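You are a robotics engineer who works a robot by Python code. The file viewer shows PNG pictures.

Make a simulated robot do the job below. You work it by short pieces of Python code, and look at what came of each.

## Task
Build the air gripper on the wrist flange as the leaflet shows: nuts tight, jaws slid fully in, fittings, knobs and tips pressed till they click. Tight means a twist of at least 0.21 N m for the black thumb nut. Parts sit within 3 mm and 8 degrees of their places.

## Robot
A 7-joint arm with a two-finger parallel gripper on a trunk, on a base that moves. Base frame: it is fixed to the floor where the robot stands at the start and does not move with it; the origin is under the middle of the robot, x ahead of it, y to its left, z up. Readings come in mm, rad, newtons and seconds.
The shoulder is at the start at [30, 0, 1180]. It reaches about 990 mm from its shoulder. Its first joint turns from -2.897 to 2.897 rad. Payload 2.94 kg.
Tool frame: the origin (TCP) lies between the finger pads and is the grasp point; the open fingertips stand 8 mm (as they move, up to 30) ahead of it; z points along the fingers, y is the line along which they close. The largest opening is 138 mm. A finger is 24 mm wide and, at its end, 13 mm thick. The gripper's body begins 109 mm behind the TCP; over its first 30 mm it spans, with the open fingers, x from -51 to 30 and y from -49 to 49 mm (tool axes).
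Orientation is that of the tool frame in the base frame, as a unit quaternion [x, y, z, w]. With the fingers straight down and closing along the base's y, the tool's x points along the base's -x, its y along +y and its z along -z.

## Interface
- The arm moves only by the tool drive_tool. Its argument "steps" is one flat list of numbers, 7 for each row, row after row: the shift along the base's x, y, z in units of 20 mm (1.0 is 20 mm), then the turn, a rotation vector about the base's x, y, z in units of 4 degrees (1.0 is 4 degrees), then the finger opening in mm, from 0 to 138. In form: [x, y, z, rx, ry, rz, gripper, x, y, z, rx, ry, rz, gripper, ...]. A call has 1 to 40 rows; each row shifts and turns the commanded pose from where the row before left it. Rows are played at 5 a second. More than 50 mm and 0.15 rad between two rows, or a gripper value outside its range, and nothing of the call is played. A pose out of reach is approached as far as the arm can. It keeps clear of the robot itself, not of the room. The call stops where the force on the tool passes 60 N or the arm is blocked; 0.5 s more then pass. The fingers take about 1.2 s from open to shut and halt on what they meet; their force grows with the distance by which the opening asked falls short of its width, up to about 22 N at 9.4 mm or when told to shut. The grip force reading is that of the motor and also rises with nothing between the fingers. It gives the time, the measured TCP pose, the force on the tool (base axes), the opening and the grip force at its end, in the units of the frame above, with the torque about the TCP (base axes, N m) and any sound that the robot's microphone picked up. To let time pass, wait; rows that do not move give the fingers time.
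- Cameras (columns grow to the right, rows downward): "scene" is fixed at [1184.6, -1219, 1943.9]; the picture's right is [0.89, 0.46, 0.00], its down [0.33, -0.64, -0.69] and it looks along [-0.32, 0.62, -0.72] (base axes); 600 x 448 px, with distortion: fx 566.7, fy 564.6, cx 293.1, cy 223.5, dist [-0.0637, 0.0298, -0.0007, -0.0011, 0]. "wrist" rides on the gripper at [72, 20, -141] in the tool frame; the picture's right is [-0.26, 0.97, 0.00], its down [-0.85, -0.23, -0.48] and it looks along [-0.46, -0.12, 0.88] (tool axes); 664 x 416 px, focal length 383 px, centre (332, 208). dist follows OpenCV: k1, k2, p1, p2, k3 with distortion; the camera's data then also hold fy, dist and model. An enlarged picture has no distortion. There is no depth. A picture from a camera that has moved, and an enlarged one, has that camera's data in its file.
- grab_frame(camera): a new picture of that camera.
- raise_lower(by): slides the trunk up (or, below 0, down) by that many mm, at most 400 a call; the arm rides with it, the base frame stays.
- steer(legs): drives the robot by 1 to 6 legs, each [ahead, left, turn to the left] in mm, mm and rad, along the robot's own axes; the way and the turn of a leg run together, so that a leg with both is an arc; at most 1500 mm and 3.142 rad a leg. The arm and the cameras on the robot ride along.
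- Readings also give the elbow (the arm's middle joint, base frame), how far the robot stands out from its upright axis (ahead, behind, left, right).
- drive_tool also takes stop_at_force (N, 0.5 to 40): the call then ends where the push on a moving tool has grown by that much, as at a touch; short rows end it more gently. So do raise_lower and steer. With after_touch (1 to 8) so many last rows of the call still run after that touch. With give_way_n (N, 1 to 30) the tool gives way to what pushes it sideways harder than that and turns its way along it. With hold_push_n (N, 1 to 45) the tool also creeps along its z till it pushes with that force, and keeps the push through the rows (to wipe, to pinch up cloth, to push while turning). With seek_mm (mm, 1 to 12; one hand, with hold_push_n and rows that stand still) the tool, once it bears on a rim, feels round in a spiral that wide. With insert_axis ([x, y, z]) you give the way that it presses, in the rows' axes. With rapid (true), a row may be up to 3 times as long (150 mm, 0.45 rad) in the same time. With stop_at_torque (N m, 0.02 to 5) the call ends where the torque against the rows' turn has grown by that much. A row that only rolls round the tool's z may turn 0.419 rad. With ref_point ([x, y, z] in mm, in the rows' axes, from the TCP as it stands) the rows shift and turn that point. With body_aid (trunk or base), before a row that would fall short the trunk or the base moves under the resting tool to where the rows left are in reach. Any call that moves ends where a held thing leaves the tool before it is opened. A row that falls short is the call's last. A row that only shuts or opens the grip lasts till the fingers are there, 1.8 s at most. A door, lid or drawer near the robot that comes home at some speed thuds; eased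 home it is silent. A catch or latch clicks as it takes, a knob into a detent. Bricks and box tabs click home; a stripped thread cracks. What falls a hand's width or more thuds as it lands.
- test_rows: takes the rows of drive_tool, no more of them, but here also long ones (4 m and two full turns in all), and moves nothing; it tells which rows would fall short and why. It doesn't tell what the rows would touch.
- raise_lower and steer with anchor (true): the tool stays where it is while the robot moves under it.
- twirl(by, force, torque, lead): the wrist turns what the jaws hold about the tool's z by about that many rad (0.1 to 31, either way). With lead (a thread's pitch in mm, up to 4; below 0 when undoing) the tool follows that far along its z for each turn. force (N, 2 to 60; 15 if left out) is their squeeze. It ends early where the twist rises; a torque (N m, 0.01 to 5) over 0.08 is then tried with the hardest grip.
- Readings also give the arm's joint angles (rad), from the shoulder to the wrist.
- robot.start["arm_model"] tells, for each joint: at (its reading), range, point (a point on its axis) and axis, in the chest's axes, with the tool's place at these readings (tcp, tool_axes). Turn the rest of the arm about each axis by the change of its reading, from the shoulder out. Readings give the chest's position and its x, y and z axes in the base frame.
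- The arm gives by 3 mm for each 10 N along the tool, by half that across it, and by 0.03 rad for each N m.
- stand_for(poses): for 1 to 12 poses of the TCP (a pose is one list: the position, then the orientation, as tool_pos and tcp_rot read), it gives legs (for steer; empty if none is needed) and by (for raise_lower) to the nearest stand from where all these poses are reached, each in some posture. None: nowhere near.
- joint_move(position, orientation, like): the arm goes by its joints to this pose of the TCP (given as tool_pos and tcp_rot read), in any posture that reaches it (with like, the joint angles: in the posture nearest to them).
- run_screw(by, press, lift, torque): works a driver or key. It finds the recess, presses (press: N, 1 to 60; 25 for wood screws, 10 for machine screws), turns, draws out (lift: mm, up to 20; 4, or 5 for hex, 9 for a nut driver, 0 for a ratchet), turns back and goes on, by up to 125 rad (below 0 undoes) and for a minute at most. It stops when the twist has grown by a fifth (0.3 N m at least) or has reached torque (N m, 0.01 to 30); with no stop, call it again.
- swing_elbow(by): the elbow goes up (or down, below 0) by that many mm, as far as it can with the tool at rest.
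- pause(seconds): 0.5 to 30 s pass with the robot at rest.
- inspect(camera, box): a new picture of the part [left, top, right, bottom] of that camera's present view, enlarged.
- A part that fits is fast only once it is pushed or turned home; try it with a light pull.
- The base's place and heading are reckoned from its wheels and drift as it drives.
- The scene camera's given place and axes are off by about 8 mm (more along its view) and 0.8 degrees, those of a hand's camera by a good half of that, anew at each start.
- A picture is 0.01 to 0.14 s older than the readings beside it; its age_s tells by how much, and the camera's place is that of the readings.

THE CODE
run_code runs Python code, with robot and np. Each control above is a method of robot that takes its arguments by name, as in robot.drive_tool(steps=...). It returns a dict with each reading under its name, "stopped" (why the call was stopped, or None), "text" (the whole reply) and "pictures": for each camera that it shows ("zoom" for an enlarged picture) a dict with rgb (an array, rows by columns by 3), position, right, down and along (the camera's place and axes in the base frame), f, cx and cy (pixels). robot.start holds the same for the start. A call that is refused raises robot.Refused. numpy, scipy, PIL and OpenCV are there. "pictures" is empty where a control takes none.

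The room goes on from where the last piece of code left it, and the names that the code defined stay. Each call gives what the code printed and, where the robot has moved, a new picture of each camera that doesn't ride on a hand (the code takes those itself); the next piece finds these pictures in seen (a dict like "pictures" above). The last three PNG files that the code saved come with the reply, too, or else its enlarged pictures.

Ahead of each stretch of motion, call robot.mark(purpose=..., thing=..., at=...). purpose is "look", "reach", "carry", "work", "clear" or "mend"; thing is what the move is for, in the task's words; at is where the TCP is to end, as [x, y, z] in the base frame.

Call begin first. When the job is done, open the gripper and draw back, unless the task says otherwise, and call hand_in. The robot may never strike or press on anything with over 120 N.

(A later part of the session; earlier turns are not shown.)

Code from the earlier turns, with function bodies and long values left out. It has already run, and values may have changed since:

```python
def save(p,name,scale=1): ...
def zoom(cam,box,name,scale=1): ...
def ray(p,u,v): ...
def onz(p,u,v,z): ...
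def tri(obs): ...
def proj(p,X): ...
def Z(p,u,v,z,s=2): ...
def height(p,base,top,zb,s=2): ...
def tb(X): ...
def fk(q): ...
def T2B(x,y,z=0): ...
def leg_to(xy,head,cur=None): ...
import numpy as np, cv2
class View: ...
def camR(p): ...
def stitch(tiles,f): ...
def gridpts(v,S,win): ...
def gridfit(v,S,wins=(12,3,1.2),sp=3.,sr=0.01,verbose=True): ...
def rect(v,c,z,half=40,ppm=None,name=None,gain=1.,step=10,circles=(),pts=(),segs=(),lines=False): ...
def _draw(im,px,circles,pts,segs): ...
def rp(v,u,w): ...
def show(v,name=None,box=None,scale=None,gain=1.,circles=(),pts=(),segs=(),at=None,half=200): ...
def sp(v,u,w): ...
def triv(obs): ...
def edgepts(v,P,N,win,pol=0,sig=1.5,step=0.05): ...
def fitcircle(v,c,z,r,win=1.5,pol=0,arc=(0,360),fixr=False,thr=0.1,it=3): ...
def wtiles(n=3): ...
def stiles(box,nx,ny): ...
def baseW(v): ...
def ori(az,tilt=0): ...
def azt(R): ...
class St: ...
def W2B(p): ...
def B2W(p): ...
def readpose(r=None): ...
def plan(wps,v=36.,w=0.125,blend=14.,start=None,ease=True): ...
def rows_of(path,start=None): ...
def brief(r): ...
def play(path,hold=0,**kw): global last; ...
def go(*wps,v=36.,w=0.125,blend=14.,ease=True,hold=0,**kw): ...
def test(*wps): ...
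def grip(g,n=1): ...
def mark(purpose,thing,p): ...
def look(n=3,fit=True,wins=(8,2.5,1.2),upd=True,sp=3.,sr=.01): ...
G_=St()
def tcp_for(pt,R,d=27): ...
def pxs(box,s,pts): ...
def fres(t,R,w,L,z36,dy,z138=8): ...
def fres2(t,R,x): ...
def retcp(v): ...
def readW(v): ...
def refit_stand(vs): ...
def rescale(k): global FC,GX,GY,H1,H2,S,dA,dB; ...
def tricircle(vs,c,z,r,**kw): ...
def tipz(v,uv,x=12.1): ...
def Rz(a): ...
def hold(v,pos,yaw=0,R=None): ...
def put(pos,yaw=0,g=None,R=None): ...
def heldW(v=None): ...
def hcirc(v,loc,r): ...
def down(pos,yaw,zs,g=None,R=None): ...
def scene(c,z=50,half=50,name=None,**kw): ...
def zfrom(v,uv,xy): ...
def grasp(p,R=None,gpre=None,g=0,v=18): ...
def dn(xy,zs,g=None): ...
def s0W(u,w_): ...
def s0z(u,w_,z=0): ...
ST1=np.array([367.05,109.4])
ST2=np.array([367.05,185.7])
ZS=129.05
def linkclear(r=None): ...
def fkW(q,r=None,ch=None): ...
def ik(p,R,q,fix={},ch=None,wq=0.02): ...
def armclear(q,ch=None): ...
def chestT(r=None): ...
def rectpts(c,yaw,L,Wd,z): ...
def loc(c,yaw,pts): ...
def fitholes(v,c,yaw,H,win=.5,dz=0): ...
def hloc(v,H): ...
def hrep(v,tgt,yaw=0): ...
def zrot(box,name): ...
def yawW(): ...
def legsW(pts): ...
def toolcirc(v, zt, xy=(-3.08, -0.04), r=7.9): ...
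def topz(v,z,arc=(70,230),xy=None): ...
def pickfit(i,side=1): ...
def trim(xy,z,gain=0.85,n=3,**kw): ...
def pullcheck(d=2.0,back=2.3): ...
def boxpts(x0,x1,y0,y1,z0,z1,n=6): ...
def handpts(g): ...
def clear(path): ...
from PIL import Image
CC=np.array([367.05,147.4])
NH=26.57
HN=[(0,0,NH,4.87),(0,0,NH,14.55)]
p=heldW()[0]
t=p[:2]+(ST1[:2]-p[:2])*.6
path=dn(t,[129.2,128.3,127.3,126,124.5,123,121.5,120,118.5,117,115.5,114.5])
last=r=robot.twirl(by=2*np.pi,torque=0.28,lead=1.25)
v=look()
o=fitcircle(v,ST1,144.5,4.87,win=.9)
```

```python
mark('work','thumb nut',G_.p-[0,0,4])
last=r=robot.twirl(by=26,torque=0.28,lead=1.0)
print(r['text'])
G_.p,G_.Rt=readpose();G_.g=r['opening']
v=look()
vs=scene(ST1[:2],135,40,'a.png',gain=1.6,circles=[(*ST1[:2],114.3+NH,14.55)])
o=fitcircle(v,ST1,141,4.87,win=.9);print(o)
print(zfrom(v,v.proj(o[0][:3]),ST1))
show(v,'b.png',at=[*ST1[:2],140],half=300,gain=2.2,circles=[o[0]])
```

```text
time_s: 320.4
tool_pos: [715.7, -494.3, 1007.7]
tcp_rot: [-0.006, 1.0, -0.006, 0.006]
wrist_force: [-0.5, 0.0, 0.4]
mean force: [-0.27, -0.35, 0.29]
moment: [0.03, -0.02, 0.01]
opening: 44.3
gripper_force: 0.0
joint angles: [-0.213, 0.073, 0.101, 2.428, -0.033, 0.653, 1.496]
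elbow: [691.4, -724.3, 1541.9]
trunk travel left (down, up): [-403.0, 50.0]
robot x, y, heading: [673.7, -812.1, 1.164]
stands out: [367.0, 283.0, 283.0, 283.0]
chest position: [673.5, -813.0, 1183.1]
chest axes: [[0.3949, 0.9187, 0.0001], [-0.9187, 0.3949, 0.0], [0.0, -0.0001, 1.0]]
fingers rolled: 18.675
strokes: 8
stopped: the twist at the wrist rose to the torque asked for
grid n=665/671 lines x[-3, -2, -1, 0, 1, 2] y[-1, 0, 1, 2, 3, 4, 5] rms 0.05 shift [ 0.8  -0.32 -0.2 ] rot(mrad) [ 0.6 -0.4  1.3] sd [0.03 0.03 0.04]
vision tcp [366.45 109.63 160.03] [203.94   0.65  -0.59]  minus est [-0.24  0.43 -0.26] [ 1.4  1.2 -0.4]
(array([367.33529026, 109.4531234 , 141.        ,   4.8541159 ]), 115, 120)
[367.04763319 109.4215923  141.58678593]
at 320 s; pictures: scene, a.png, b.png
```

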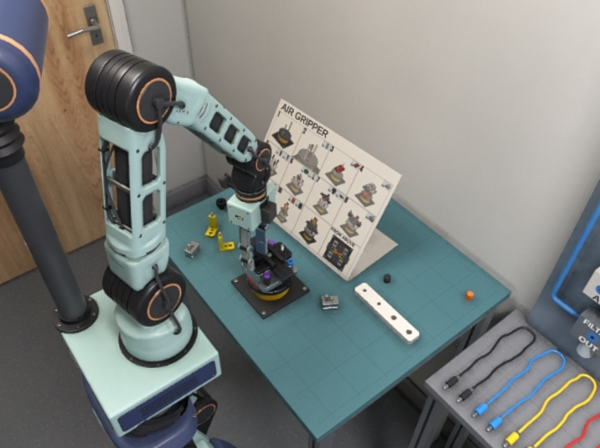

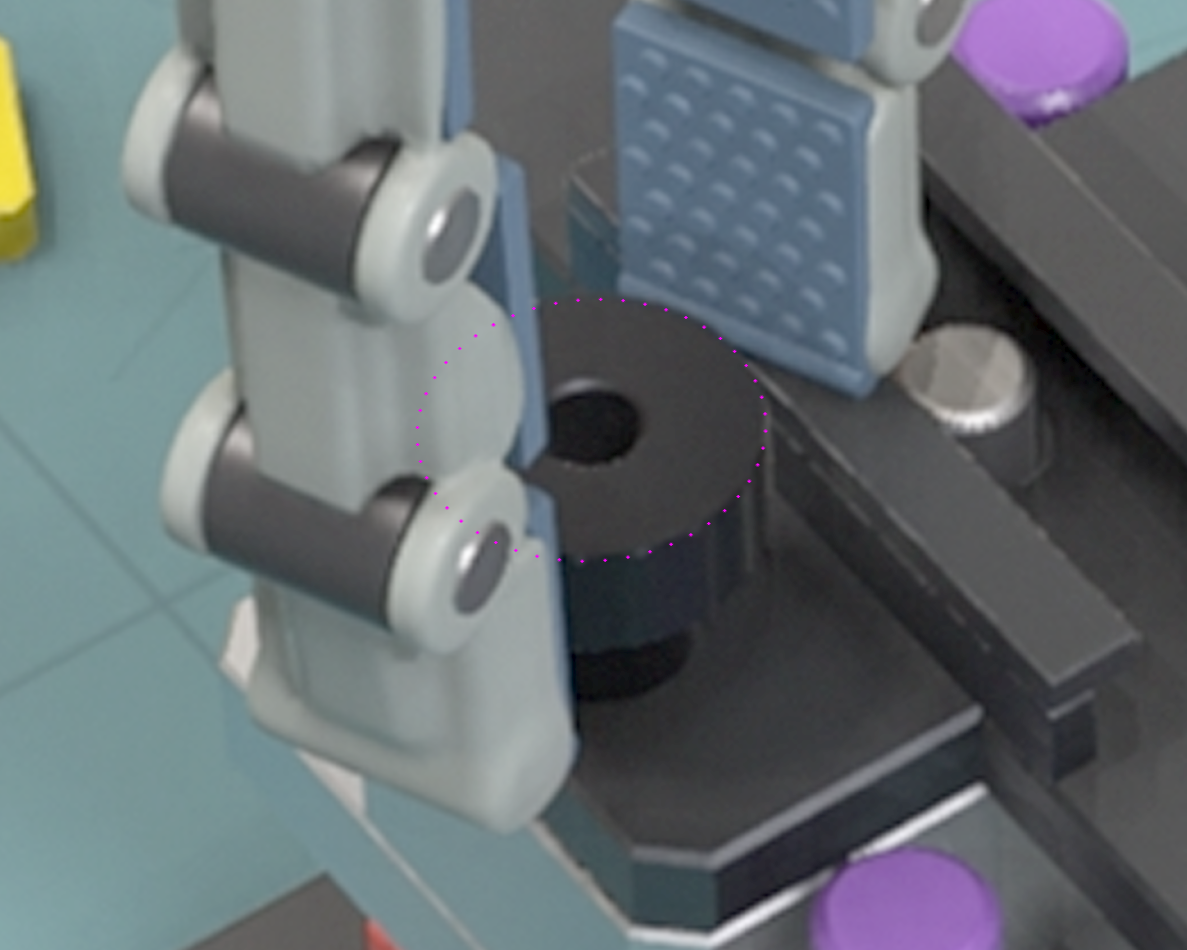

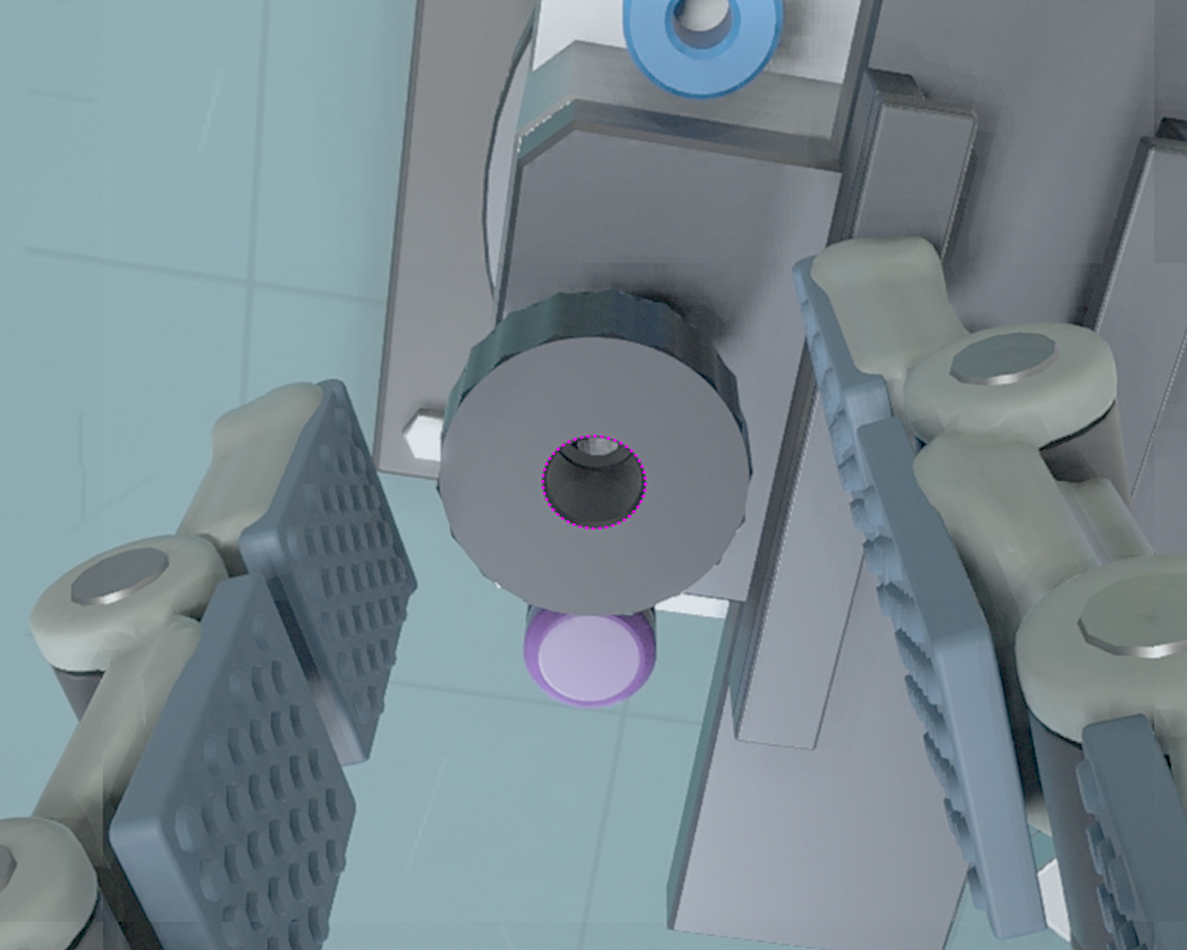

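```python
NA=np.array([56.6,202.4])
p0=G_.p.copy();R=G_.Rt.copy()
path=plan([(p0+[0,0,42],R,44),(np.array([250,140,200.]),ori(230),44),(np.array([*NA,150]),ori(270),42),(np.array([*NA,70]),ori(270),42)],blend=30)
clear(path)
mark('reach','thumb nut',path[-1][0])
r=play(path,hold=1)
v=look();vn2=v
vs1=scene(NA,14,30)
X=tricircle([vn2,vs1],NA,27,14.5,win=.8)
print(fitcircle(vn2,NA,26.7,4.87,win=1))
show(v,'a.png',at=[*NA,27],half=300,gain=2.5,circles=[(*X,4.87),(*X,14.5)])
```

```text
min leaflet 73 (row 15 of 16) wall 380
t 323.9 read [ 56.6 204.2  71.2] [270.03   0.    -0.41] F [-0.7 -0.2  0.5] M [-0.01  0.04 -0.01] open 42.7 gf 0.0 q [-0.6, 0.805, 0.312, 1.581, -0.319, 0.815, 1.045] elb [287.  57. 561.] stop: None {"joints allow a turn about the tool's z of": [2.793, -4.538]}
grid n=230/231 lines x[-7, -6, -5, -4, -3] y[0, 1, 2, 3, 4] rms 0.05 shift [-1.44  0.88 -1.19] rot(mrad) [1.1 0.3 0.9] sd [0.06 0.08 0.08]
vision tcp [ 54.86 203.78  71.19] [270.    -0.04  -0.37]  minus est [-1.74  1.38  1.19] [-0.6 -6.5 -0.1]
[ 56.54 202.37  26.96] [0.01, 0.01] [(np.float64(14.56), 100), (np.float64(14.5), 56)]
(array([ 56.59375536, 202.51761928,  26.7       ,   4.88216131]), 120, 120)
at 324 s; pictures: scene, a.png
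```

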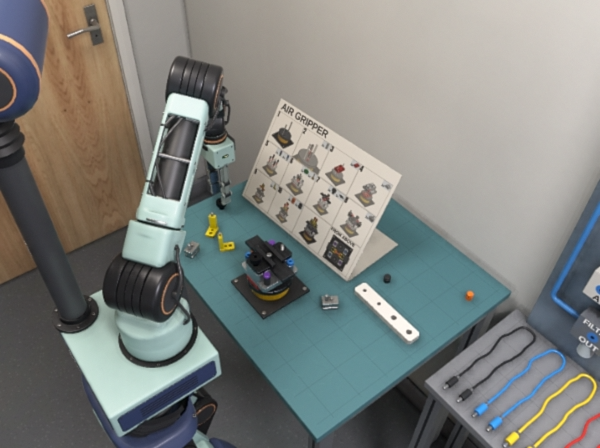

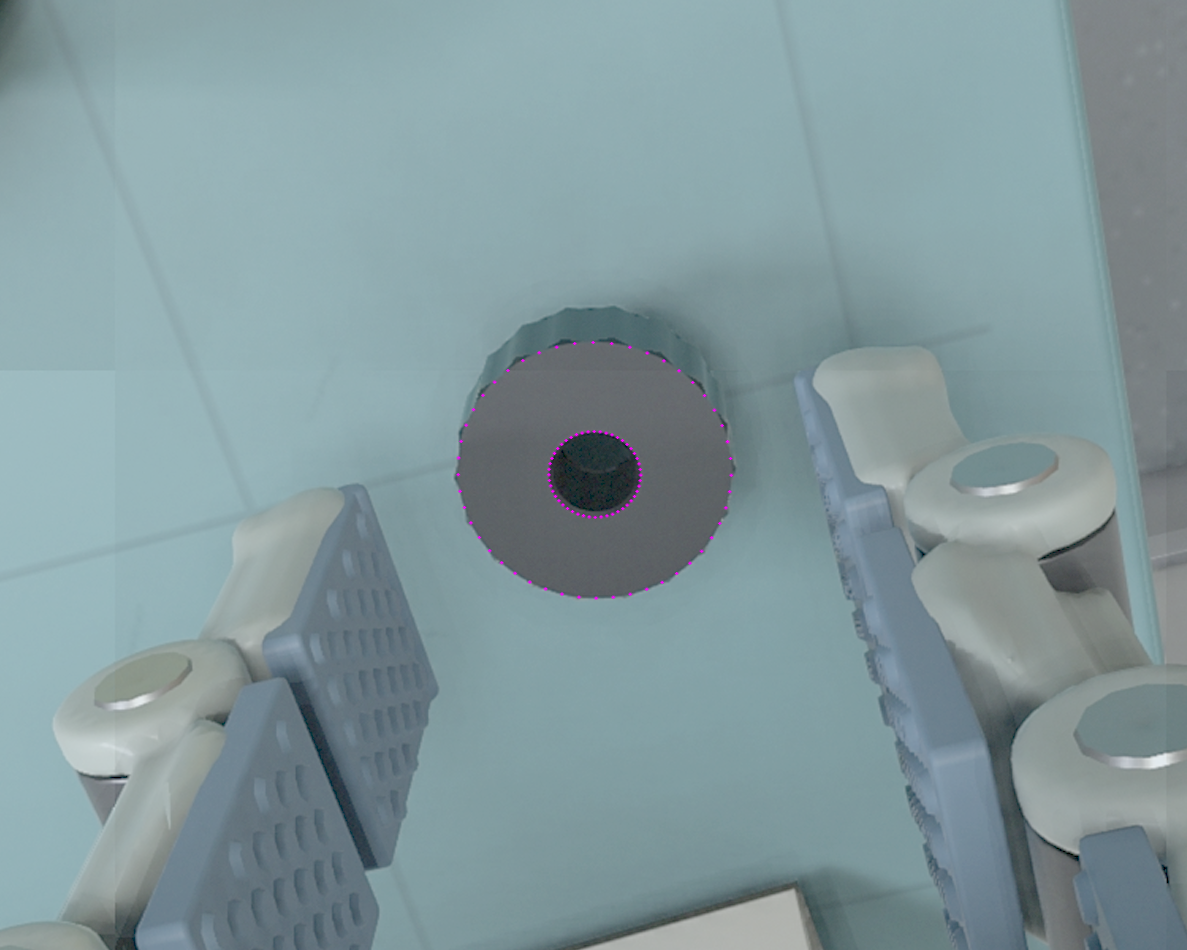

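```python
NH=27.0;HN=[(0,0,NH,4.87),(0,0,NH,14.55)]
t=X[:2]+(G_.p[:2]-X[:2])*.2
mark('reach','thumb nut',[*X[:2],48.2])
r=grasp(np.array([*t,48.4]),R=ori(270),gpre=40)
v=look();vng=v
o=fitcircle(v,[v.p[0],X[1]],NH,4.87,win=.7);print(o)
o2=fitcircle(v,o[0],NH,14.55,win=.6);print(o2)
show(v,'a.png',at=X,half=300,gain=2.5,circles=[o[0],o2[0]])
```

```text
t 325.8 read [ 57.3 201.6  47.7] [269.87  -0.13   0.22] F [ 0.  -0.3  0.4] M [0.03 0.02 0.01] open 29.1 gf 21.1 q [-0.6, 0.836, 0.304, 1.599, -0.325, 0.756, 1.049] elb [286.  62. 554.] stop: None {'mean force': [0.0, -0.14, -0.03], "joints allow a turn about the tool's z of": [2.793, -4.538]}
grid n=189/192 lines x[-7, -6, -5, -4] y[0, 1, 2, 3] rms 0.07 shift [-1.23  0.31  0.05] rot(mrad) [0.2 1.3 2.1] sd [0.06 0.09 0.09]
vision tcp [ 56.67 201.87  48.31] [269.96  -0.17   0.32]  minus est [ 0.47 -0.78 -0.09] [-3.   5.6 -0.6]
(array([ 56.73951088, 202.85344966,  27.        ,   4.85826512]), 119, 120)
(array([ 56.75092907, 202.74620168,  27.        ,  14.5564061 ]), 99, 120)
at 326 s; pictures: scene, a.png
```

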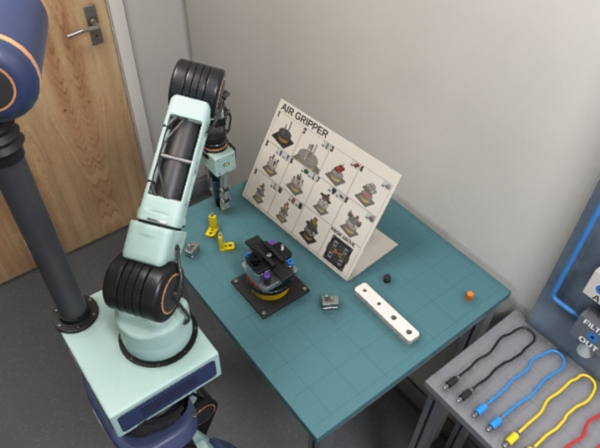

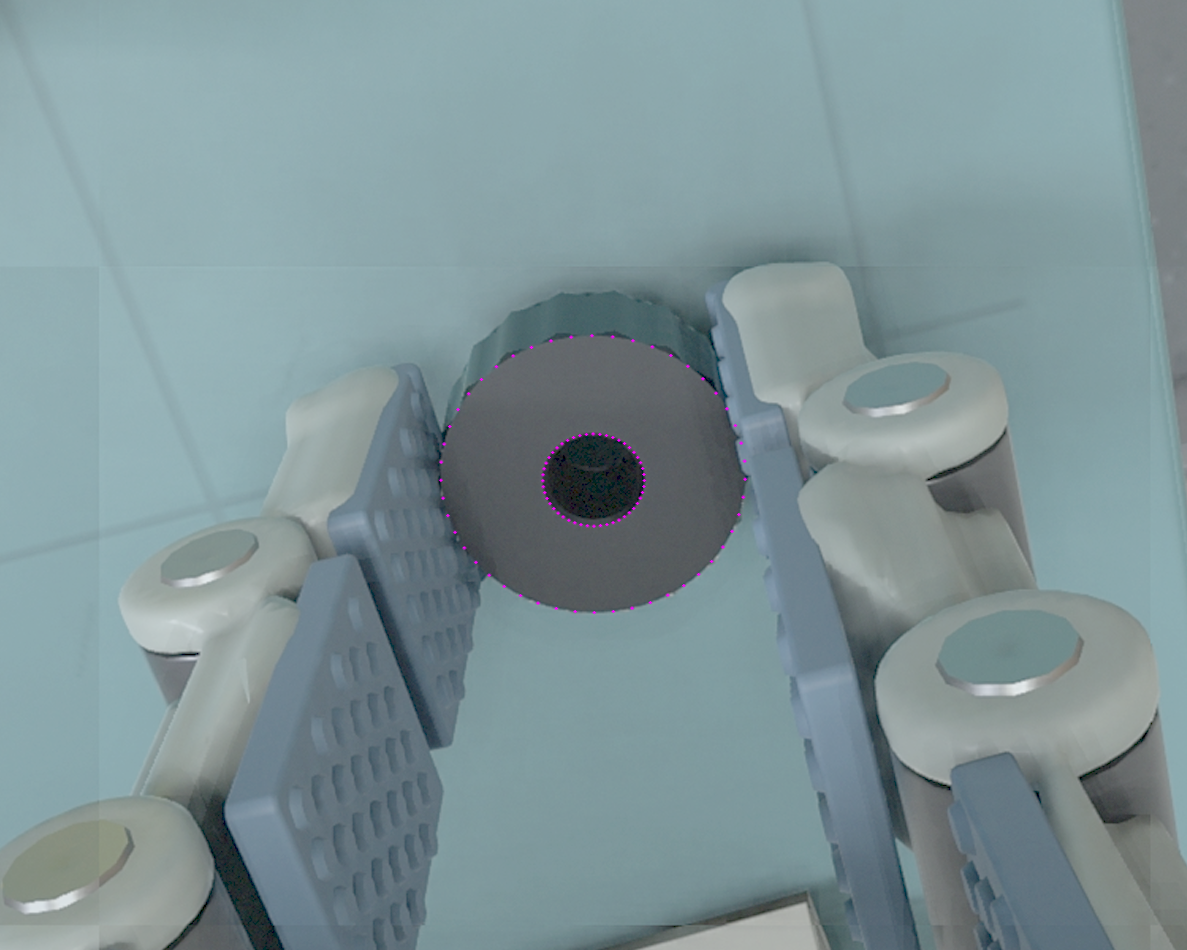

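```python
hold(vng,[o[0][0],o[0][1],0],0)
path=plan([put([56.7,202.8,100],0,0),put([220,192,148],40,0),put([*ST2[:2],152],90,0),put([*ST2[:2],135],90,0)],blend=30)
clear(path)
mark('carry','thumb nut',path[-1][0])
r=play(path,hold=2)
v=look();hrep(v,[*ST2[:2],135],90)
show(v,'a.png',at=[*ST2[:2],140],half=300,gain=2.2,circles=hloc(v,HN)+[(*ST2[:2],ZS,3.8)])
```

```text
held at [-1.13 -0.34 48.31]
min leaflet 67 (row 0 of 19) wall 369
t 330.2 read [369.4 186.4 182.3] [359.86   0.2    0.16] F [0.4 0.3 0. ] M [-0.01  0.05  0.01] open 29.1 gf 22.1 q [0.365, 0.225, 0.651, 2.19, -0.188, 0.78, -1.159] elb [471. -64. 679.] stop: None {'mean force': [0.05, 0.14, -0.61], "joints allow a turn about the tool's z of": [4.363, -2.618]}
grid n=414/420 lines x[-7, -6, -5, -4, -3, -2, -1] y[-1, 1, 2, 3] rms 0.05 shift [-0.45 -0.83 -0.28] rot(mrad) [-3.6 -1.4 -0.1] sd [0.04 0.07 0.04]
vision tcp [370.04 185.75 183.08] [359.83   0.08   0.36]  minus est [ 2.01  0.12 -0.23] [-0.7  4.3 -2.4]
held - target [ 1.8   0.09 -0.23] rot deg [-0.04  0.25 -0.14]
at 330 s; pictures: scene, a.png
```

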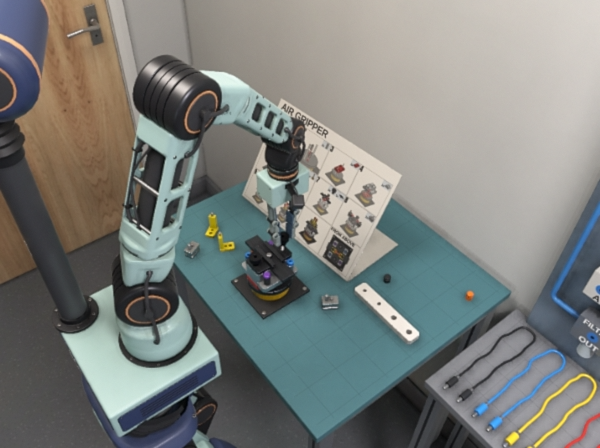

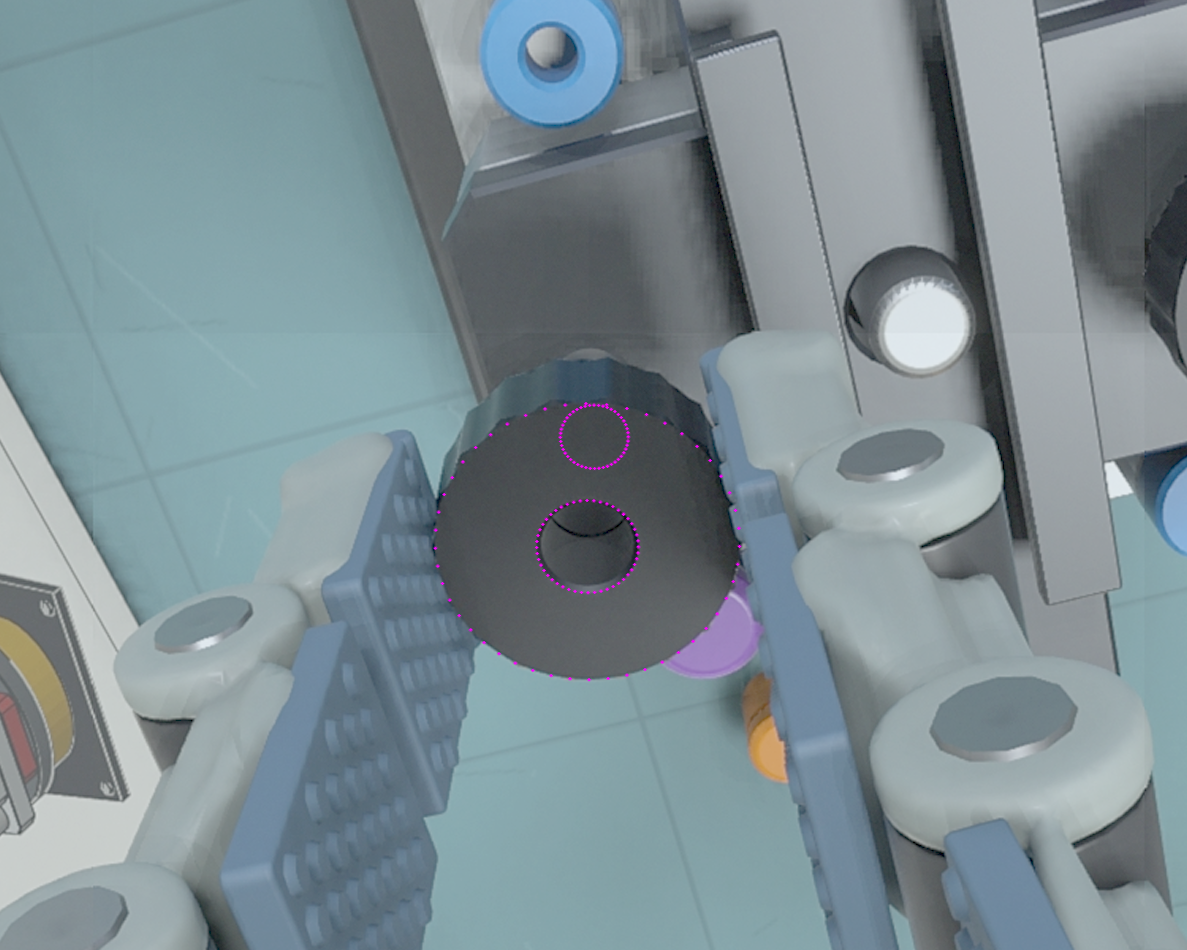

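```python
mark('carry','thumb nut',put([*ST2[:2],119.3],90,0)[0])
r=trim(ST2[:2],131,gain=.7)
v=look();hrep(v,[*ST2[:2],131],90)
p=heldW()[0]
if np.linalg.norm(p[:2]-ST2[:2])<1.0:
    t=p[:2]+(ST2[:2]-p[:2])*.6
    r=play(dn(t,[129.5,128.3,127,125,123,121.5,120,119,118,117,116]),hold=1,stop_at_force=5)
    v=look();hrep(v,[*ST2[:2],114.3],90)
show(v,'b.png',at=[*ST2[:2],140],half=300,gain=2.2,circles=hloc(v,HN))
scene(ST2[:2],135,40,'a.png',gain=1.6,circles=hloc(v,HN))
```

```text
t 331.0 read [368.6 186.3 179. ] [359.86   0.29   0.29] F [-1.2  0.  -0.7] M [ 0.03 -0.01  0.03] open 29.1 gf 22.0 q [0.401, 0.241, 0.698, 2.196, -0.215, 0.773, -1.129] elb [474. -59. 680.] stop: None {"joints allow a turn about the tool's z of": [4.363, -2.618]}
grid n=411/418 lines x[-7, -6, -5, -4, -3, -2, -1] y[-1, 1, 2, 3] rms 0.06 shift [-0.44 -0.73 -0.65] rot(mrad) [-1.8  1.8  0.7] sd [0.04 0.07 0.04]
vision tcp [368.55 184.91 179.19] [359.81   0.22   0.33]  minus est [-0.23 -0.78 -0.11] [ 0.6  2.5 -0.4]
held - target [ 0.19 -0.72 -0.11] rot deg [-0.    0.39 -0.16]
t 333.3 read [368.7 186.2 167.4] [359.86   0.29   0.29] F [-0.3  0.4 -0.2] M [0.   0.02 0.04] open 29.1 gf 21.5 q [0.384, 0.269, 0.684, 2.204, -0.244, 0.744, -1.103] elb [482. -49. 676.] stop: stopped in row 9: the force on the tool changed by as much as was asked; the commanded pose now lies on the row's line, as far along as the tool got {"joints allow a turn about the tool's z of": [4.363, -2.618], 'stopped in row 9': "the force on the tool changed by as much as was asked; the commanded pose now lies on the row's line, as far along as the tool got"}
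grid n=396/412 lines x[-7, -6, -5, -4, -3, -2, -1] y[-1, 0, 1, 2, 3] rms 0.06 shift [ 0.96 -0.68 -0.46] rot(mrad) [-0.7  0.7  0.5] sd [0.04 0.07 0.04]
vision tcp [368.22 185.69 167.71] [359.81   0.22   0.3 ]  minus est [-0.51 -0.48  0.32] [-0.2 -1.1 -0.9]
held - target [-0.15  0.08  5.11] rot deg [ 0.02  0.4  -0.16]
at 333 s; pictures: scene, b.png, a.png
```

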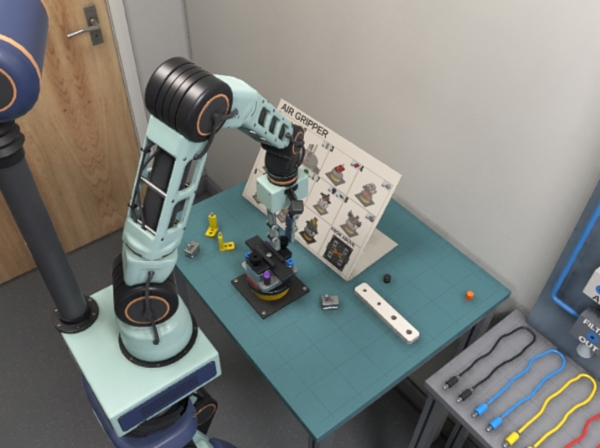

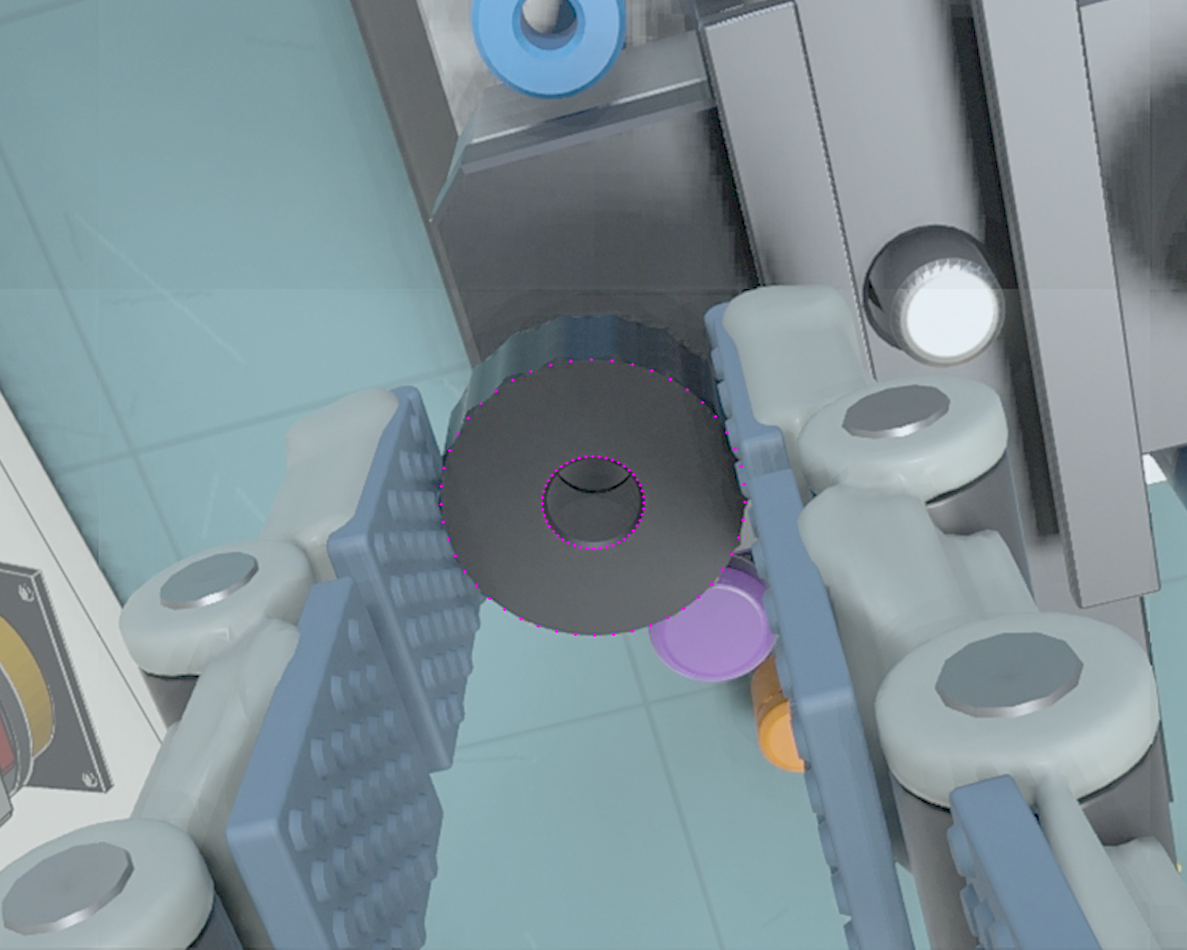

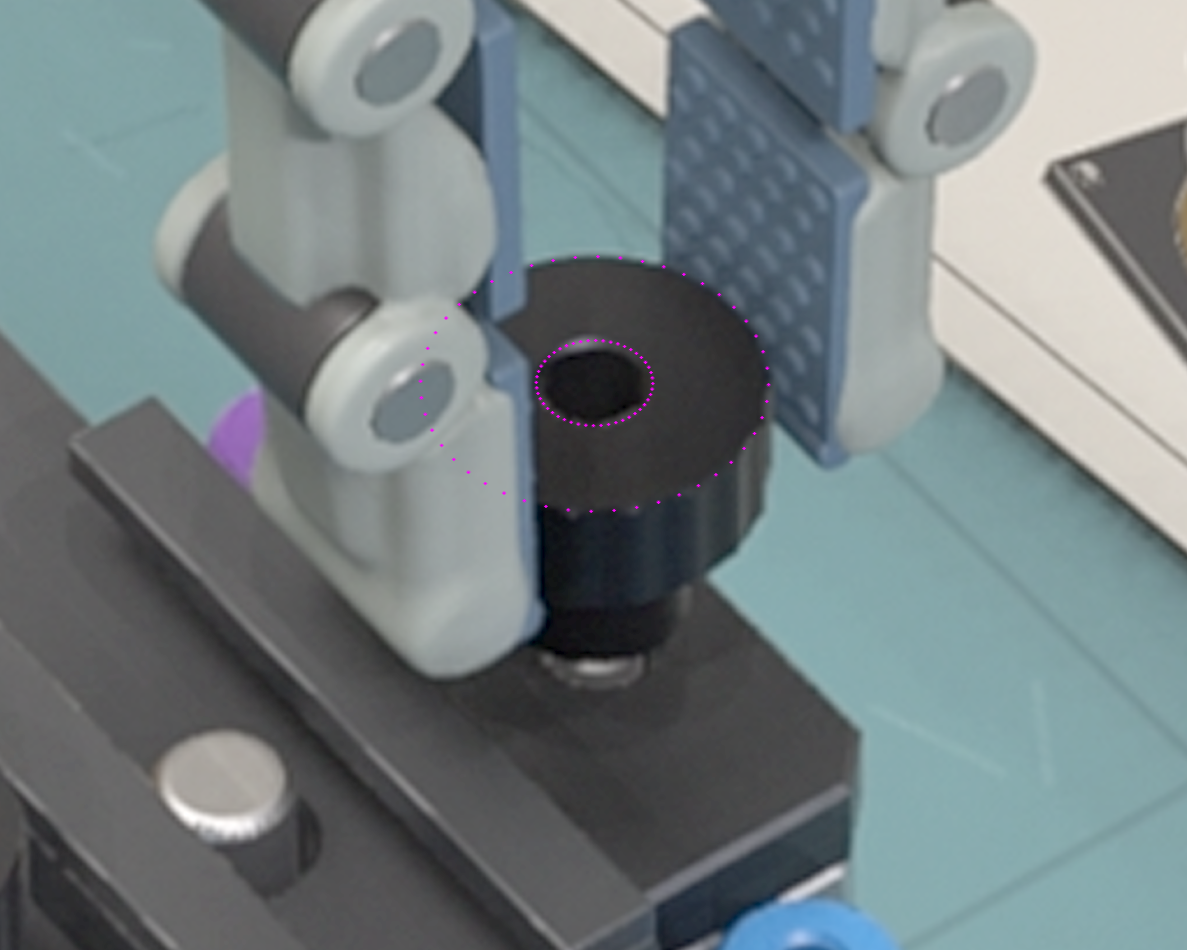

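```python
p,Rh=heldW()
mark('work','thumb nut',[*ST2[:2],162.5])
n=22
path=[put([*ST2[:2],p[2]-0.2-0.625*k/n],g=0,R=Rz(-180*k/n)@Rh) for k in range(1,n+1)]
r=play(path,stop_at_torque=0.2)
if not r['stopped']:
    p1=G_.p.copy();R1=G_.Rt.copy()
    c=np.array([*ST2[:2],p1[2]])
    r=play([(p1,R1,38)]+[(c,R1,38)]+[(c,Rz(22.5*k)@R1,38) for k in range(1,9)],hold=1)
    v=look()
    o=fitcircle(v,ST2,145.7,4.87,win=.9);print(o)
    print(zfrom(v,v.proj(o[0][:3]),ST2))
    show(v,'b.png',at=[*ST2[:2],140],half=300,gain=2.2,circles=[o[0]])
```

```text
t 338.0 read [367.1 186.2 166.8] [179.75   0.34   0.07] F [ 2.8 -0.5  0.7] M [ 0.07 -0.01  0.04] open 29.1 gf 22.4 q [-0.138, 0.218, 0.117, 2.204, -0.045, 0.723, 1.862] elb [435. -58. 679.] stop: None {"joints allow a turn about the tool's z of": [1.222, -5.76]}
t 340.6 read [366.6 187.2 167.3] [0.22 0.29 0.29] F [ 0.   0.2 -0.6] M [-0.03  0.02  0.  ] open 37.1 gf 0.1 q [0.351, 0.264, 0.651, 2.203, -0.229, 0.744, -1.121] elb [475. -48. 675.] stop: None {"joints allow a turn about the tool's z of": [4.363, -2.618]}
grid n=386/405 lines x[-7, -6, -5, -4, -3, -2, -1] y[-1, 1, 2, 3] rms 0.06 shift [ 0.26 -0.69  0.5 ] rot(mrad) [-1.4  0.2 -1.3] sd [0.04 0.07 0.05]
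vision tcp [367.08 185.69 167.96] [0.08 0.23 0.37]  minus est [ 0.03 -0.01  1.08] [-1.2  0.2  4.7]
(array([366.97983352, 185.7368208 , 145.7       ,   4.89714171]), 113, 120)
[367.05442849 185.71547784 145.86668228]
at 341 s; pictures: scene, b.png
```

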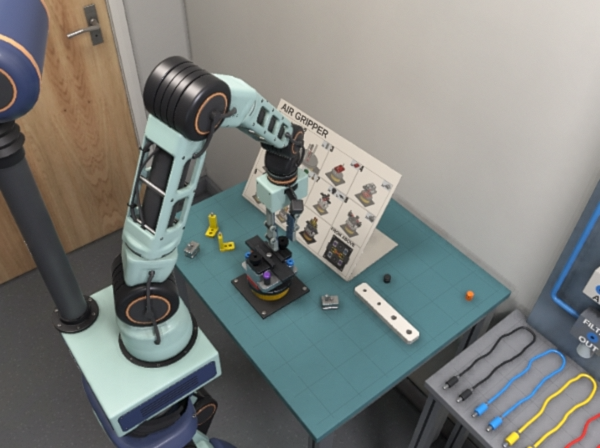

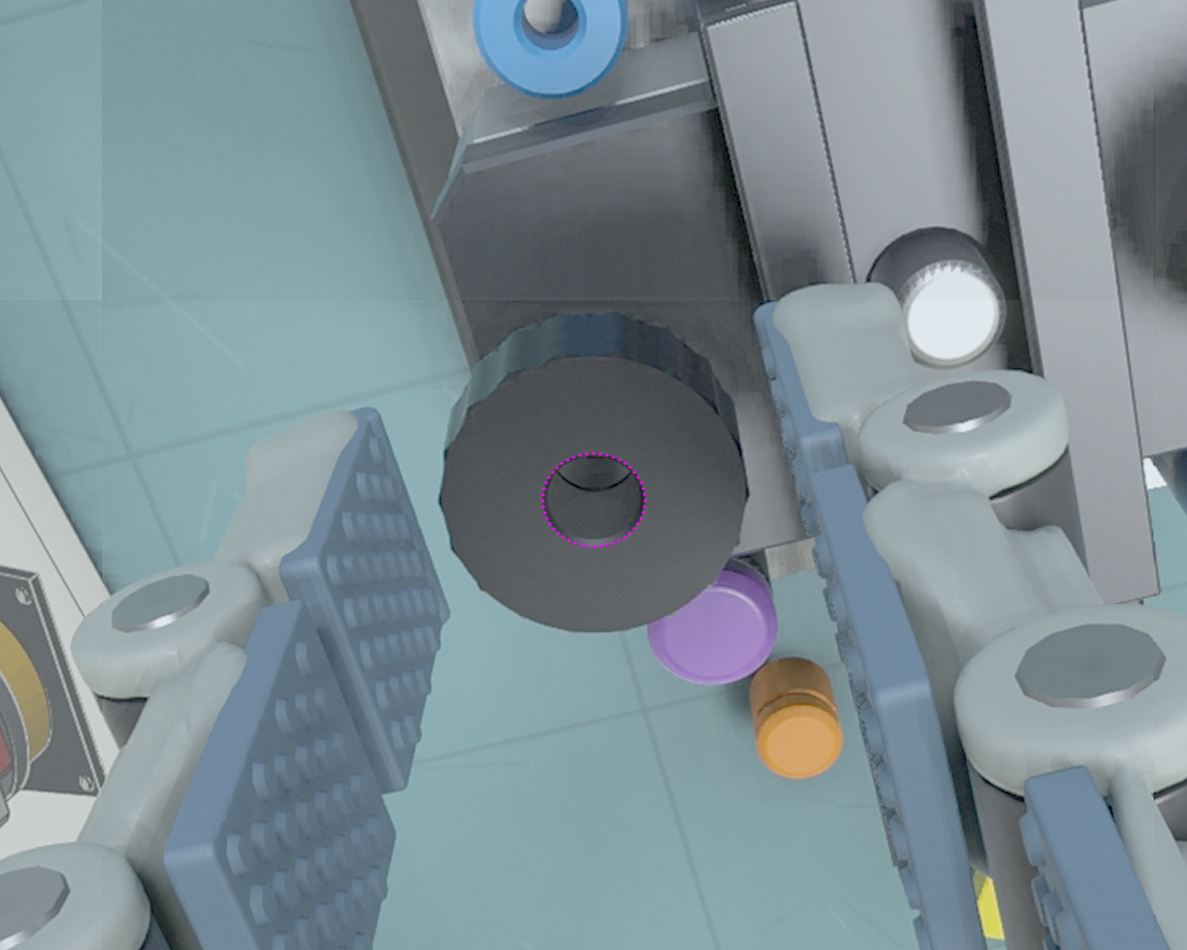

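```python
mark('work','thumb nut',G_.p-[0,0,4.5])
last=r=robot.twirl(by=26,torque=0.28,lead=1.25)
print(r['text'])
G_.p,G_.Rt=readpose();G_.g=r['opening']
v=look();vt2=v
vs=scene(CC,125,75,'a.png',gain=1.6,circles=[(*ST1[:2],114.3+NH,14.55),(*ST2[:2],114.3+NH,14.55)])
o=fitcircle(v,ST2,141.3,4.87,win=.9);print(o)
print(zfrom(v,v.proj(o[0][:3]),ST2))
show(v,'b.png',gain=1.6,circles=[o[0]])
```

```text
time_s: 422.5
tool_pos: [746.1, -424.3, 1011.0]
tcp_rot: [-0.092, 0.996, 0.001, -0.004]
wrist_force: [0.6, -0.1, -0.1]
mean force: [0.02, -0.06, 0.1]
moment: [0.0, 0.01, 0.01]
opening: 44.2
gripper_force: 0.2
joint angles: [-0.267, 0.222, -0.038, 2.211, 0.028, 0.707, 1.19]
elbow: [702.5, -672.4, 1525.4]
trunk travel left (down, up): [-403.0, 51.0]
robot x, y, heading: [673.7, -812.1, 1.164]
stands out: [442.0, 283.0, 283.0, 283.0]
chest position: [673.5, -813.0, 1182.5]
chest axes: [[0.3949, 0.9187, 0.0], [-0.9187, 0.3949, 0.0], [0.0, 0.0, 1.0]]
fingers rolled: 22.009
strokes: 10
stopped: the twist at the wrist rose to the torque asked for
grid n=559/562 lines x[-4, -3, -2, -1, 0, 1, 2] y[-1, 1, 2, 3, 4, 6] rms 0.05 shift [ 0.62 -1.49 -0.81] rot(mrad) [1.3 2.8 1.2] sd [0.04 0.04 0.04]
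vision tcp [366.44 185.26 163.21] [213.86  -0.49   0.44]  minus est [-0.5  -0.25 -0.38] [3.6 3.4 0.3]
(array([367.15536853, 185.76760119, 141.3       ,   4.85300536]), 103, 120)
[367.04016947 185.73063648 141.56436844]
at 423 s; pictures: scene, a.png, b.png
```

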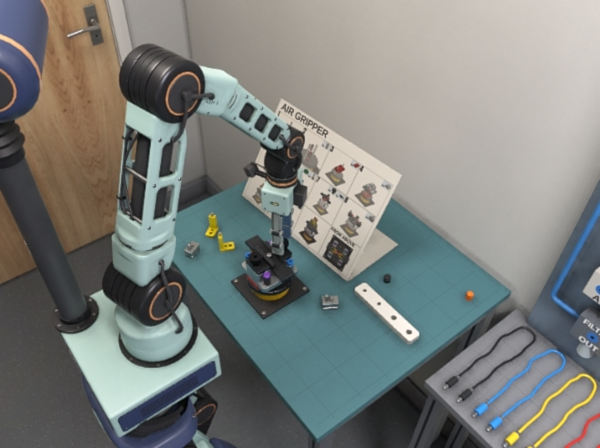

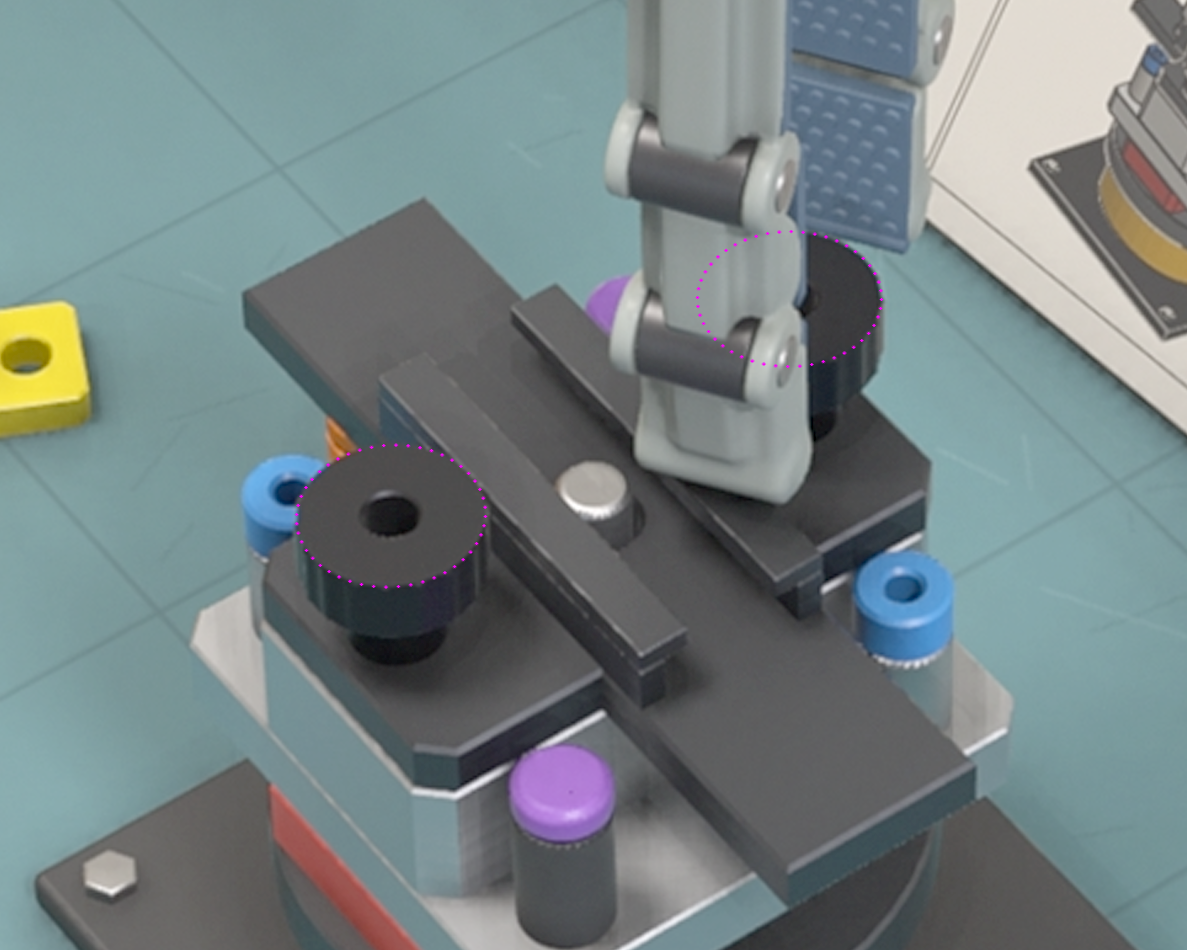

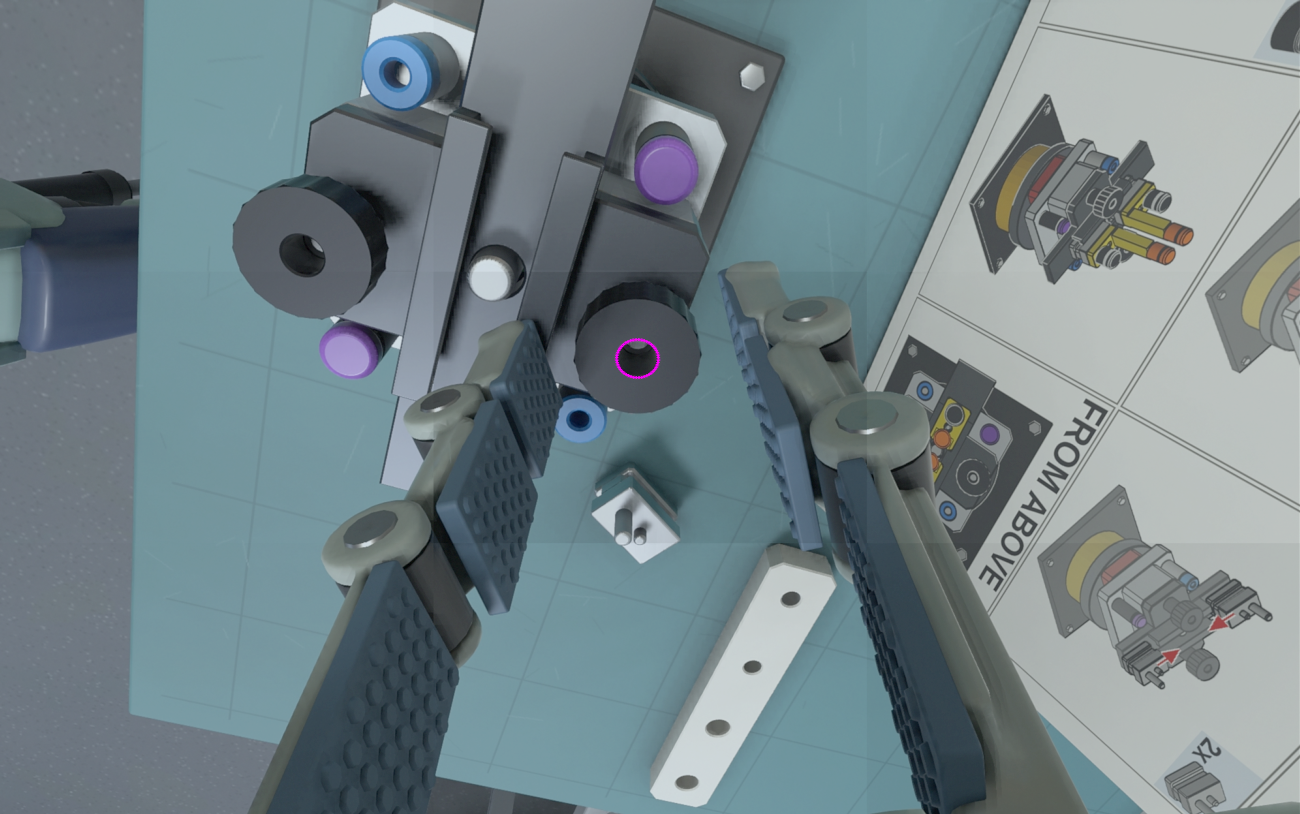

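```python
vjB=scene([492,233],15,35,'a.png',gain=1.1)
vjA=scene([150,55],15,35,'b.png',gain=1.1)
p=robot.inspect(camera='wrist',box=[510,235,664,416])['pictures']['zoom'];Image.fromarray(p['rgb']).rotate(90,expand=True).save('c.png')
```

```text
at 423 s; pictures: a.png, b.png, c.png
```

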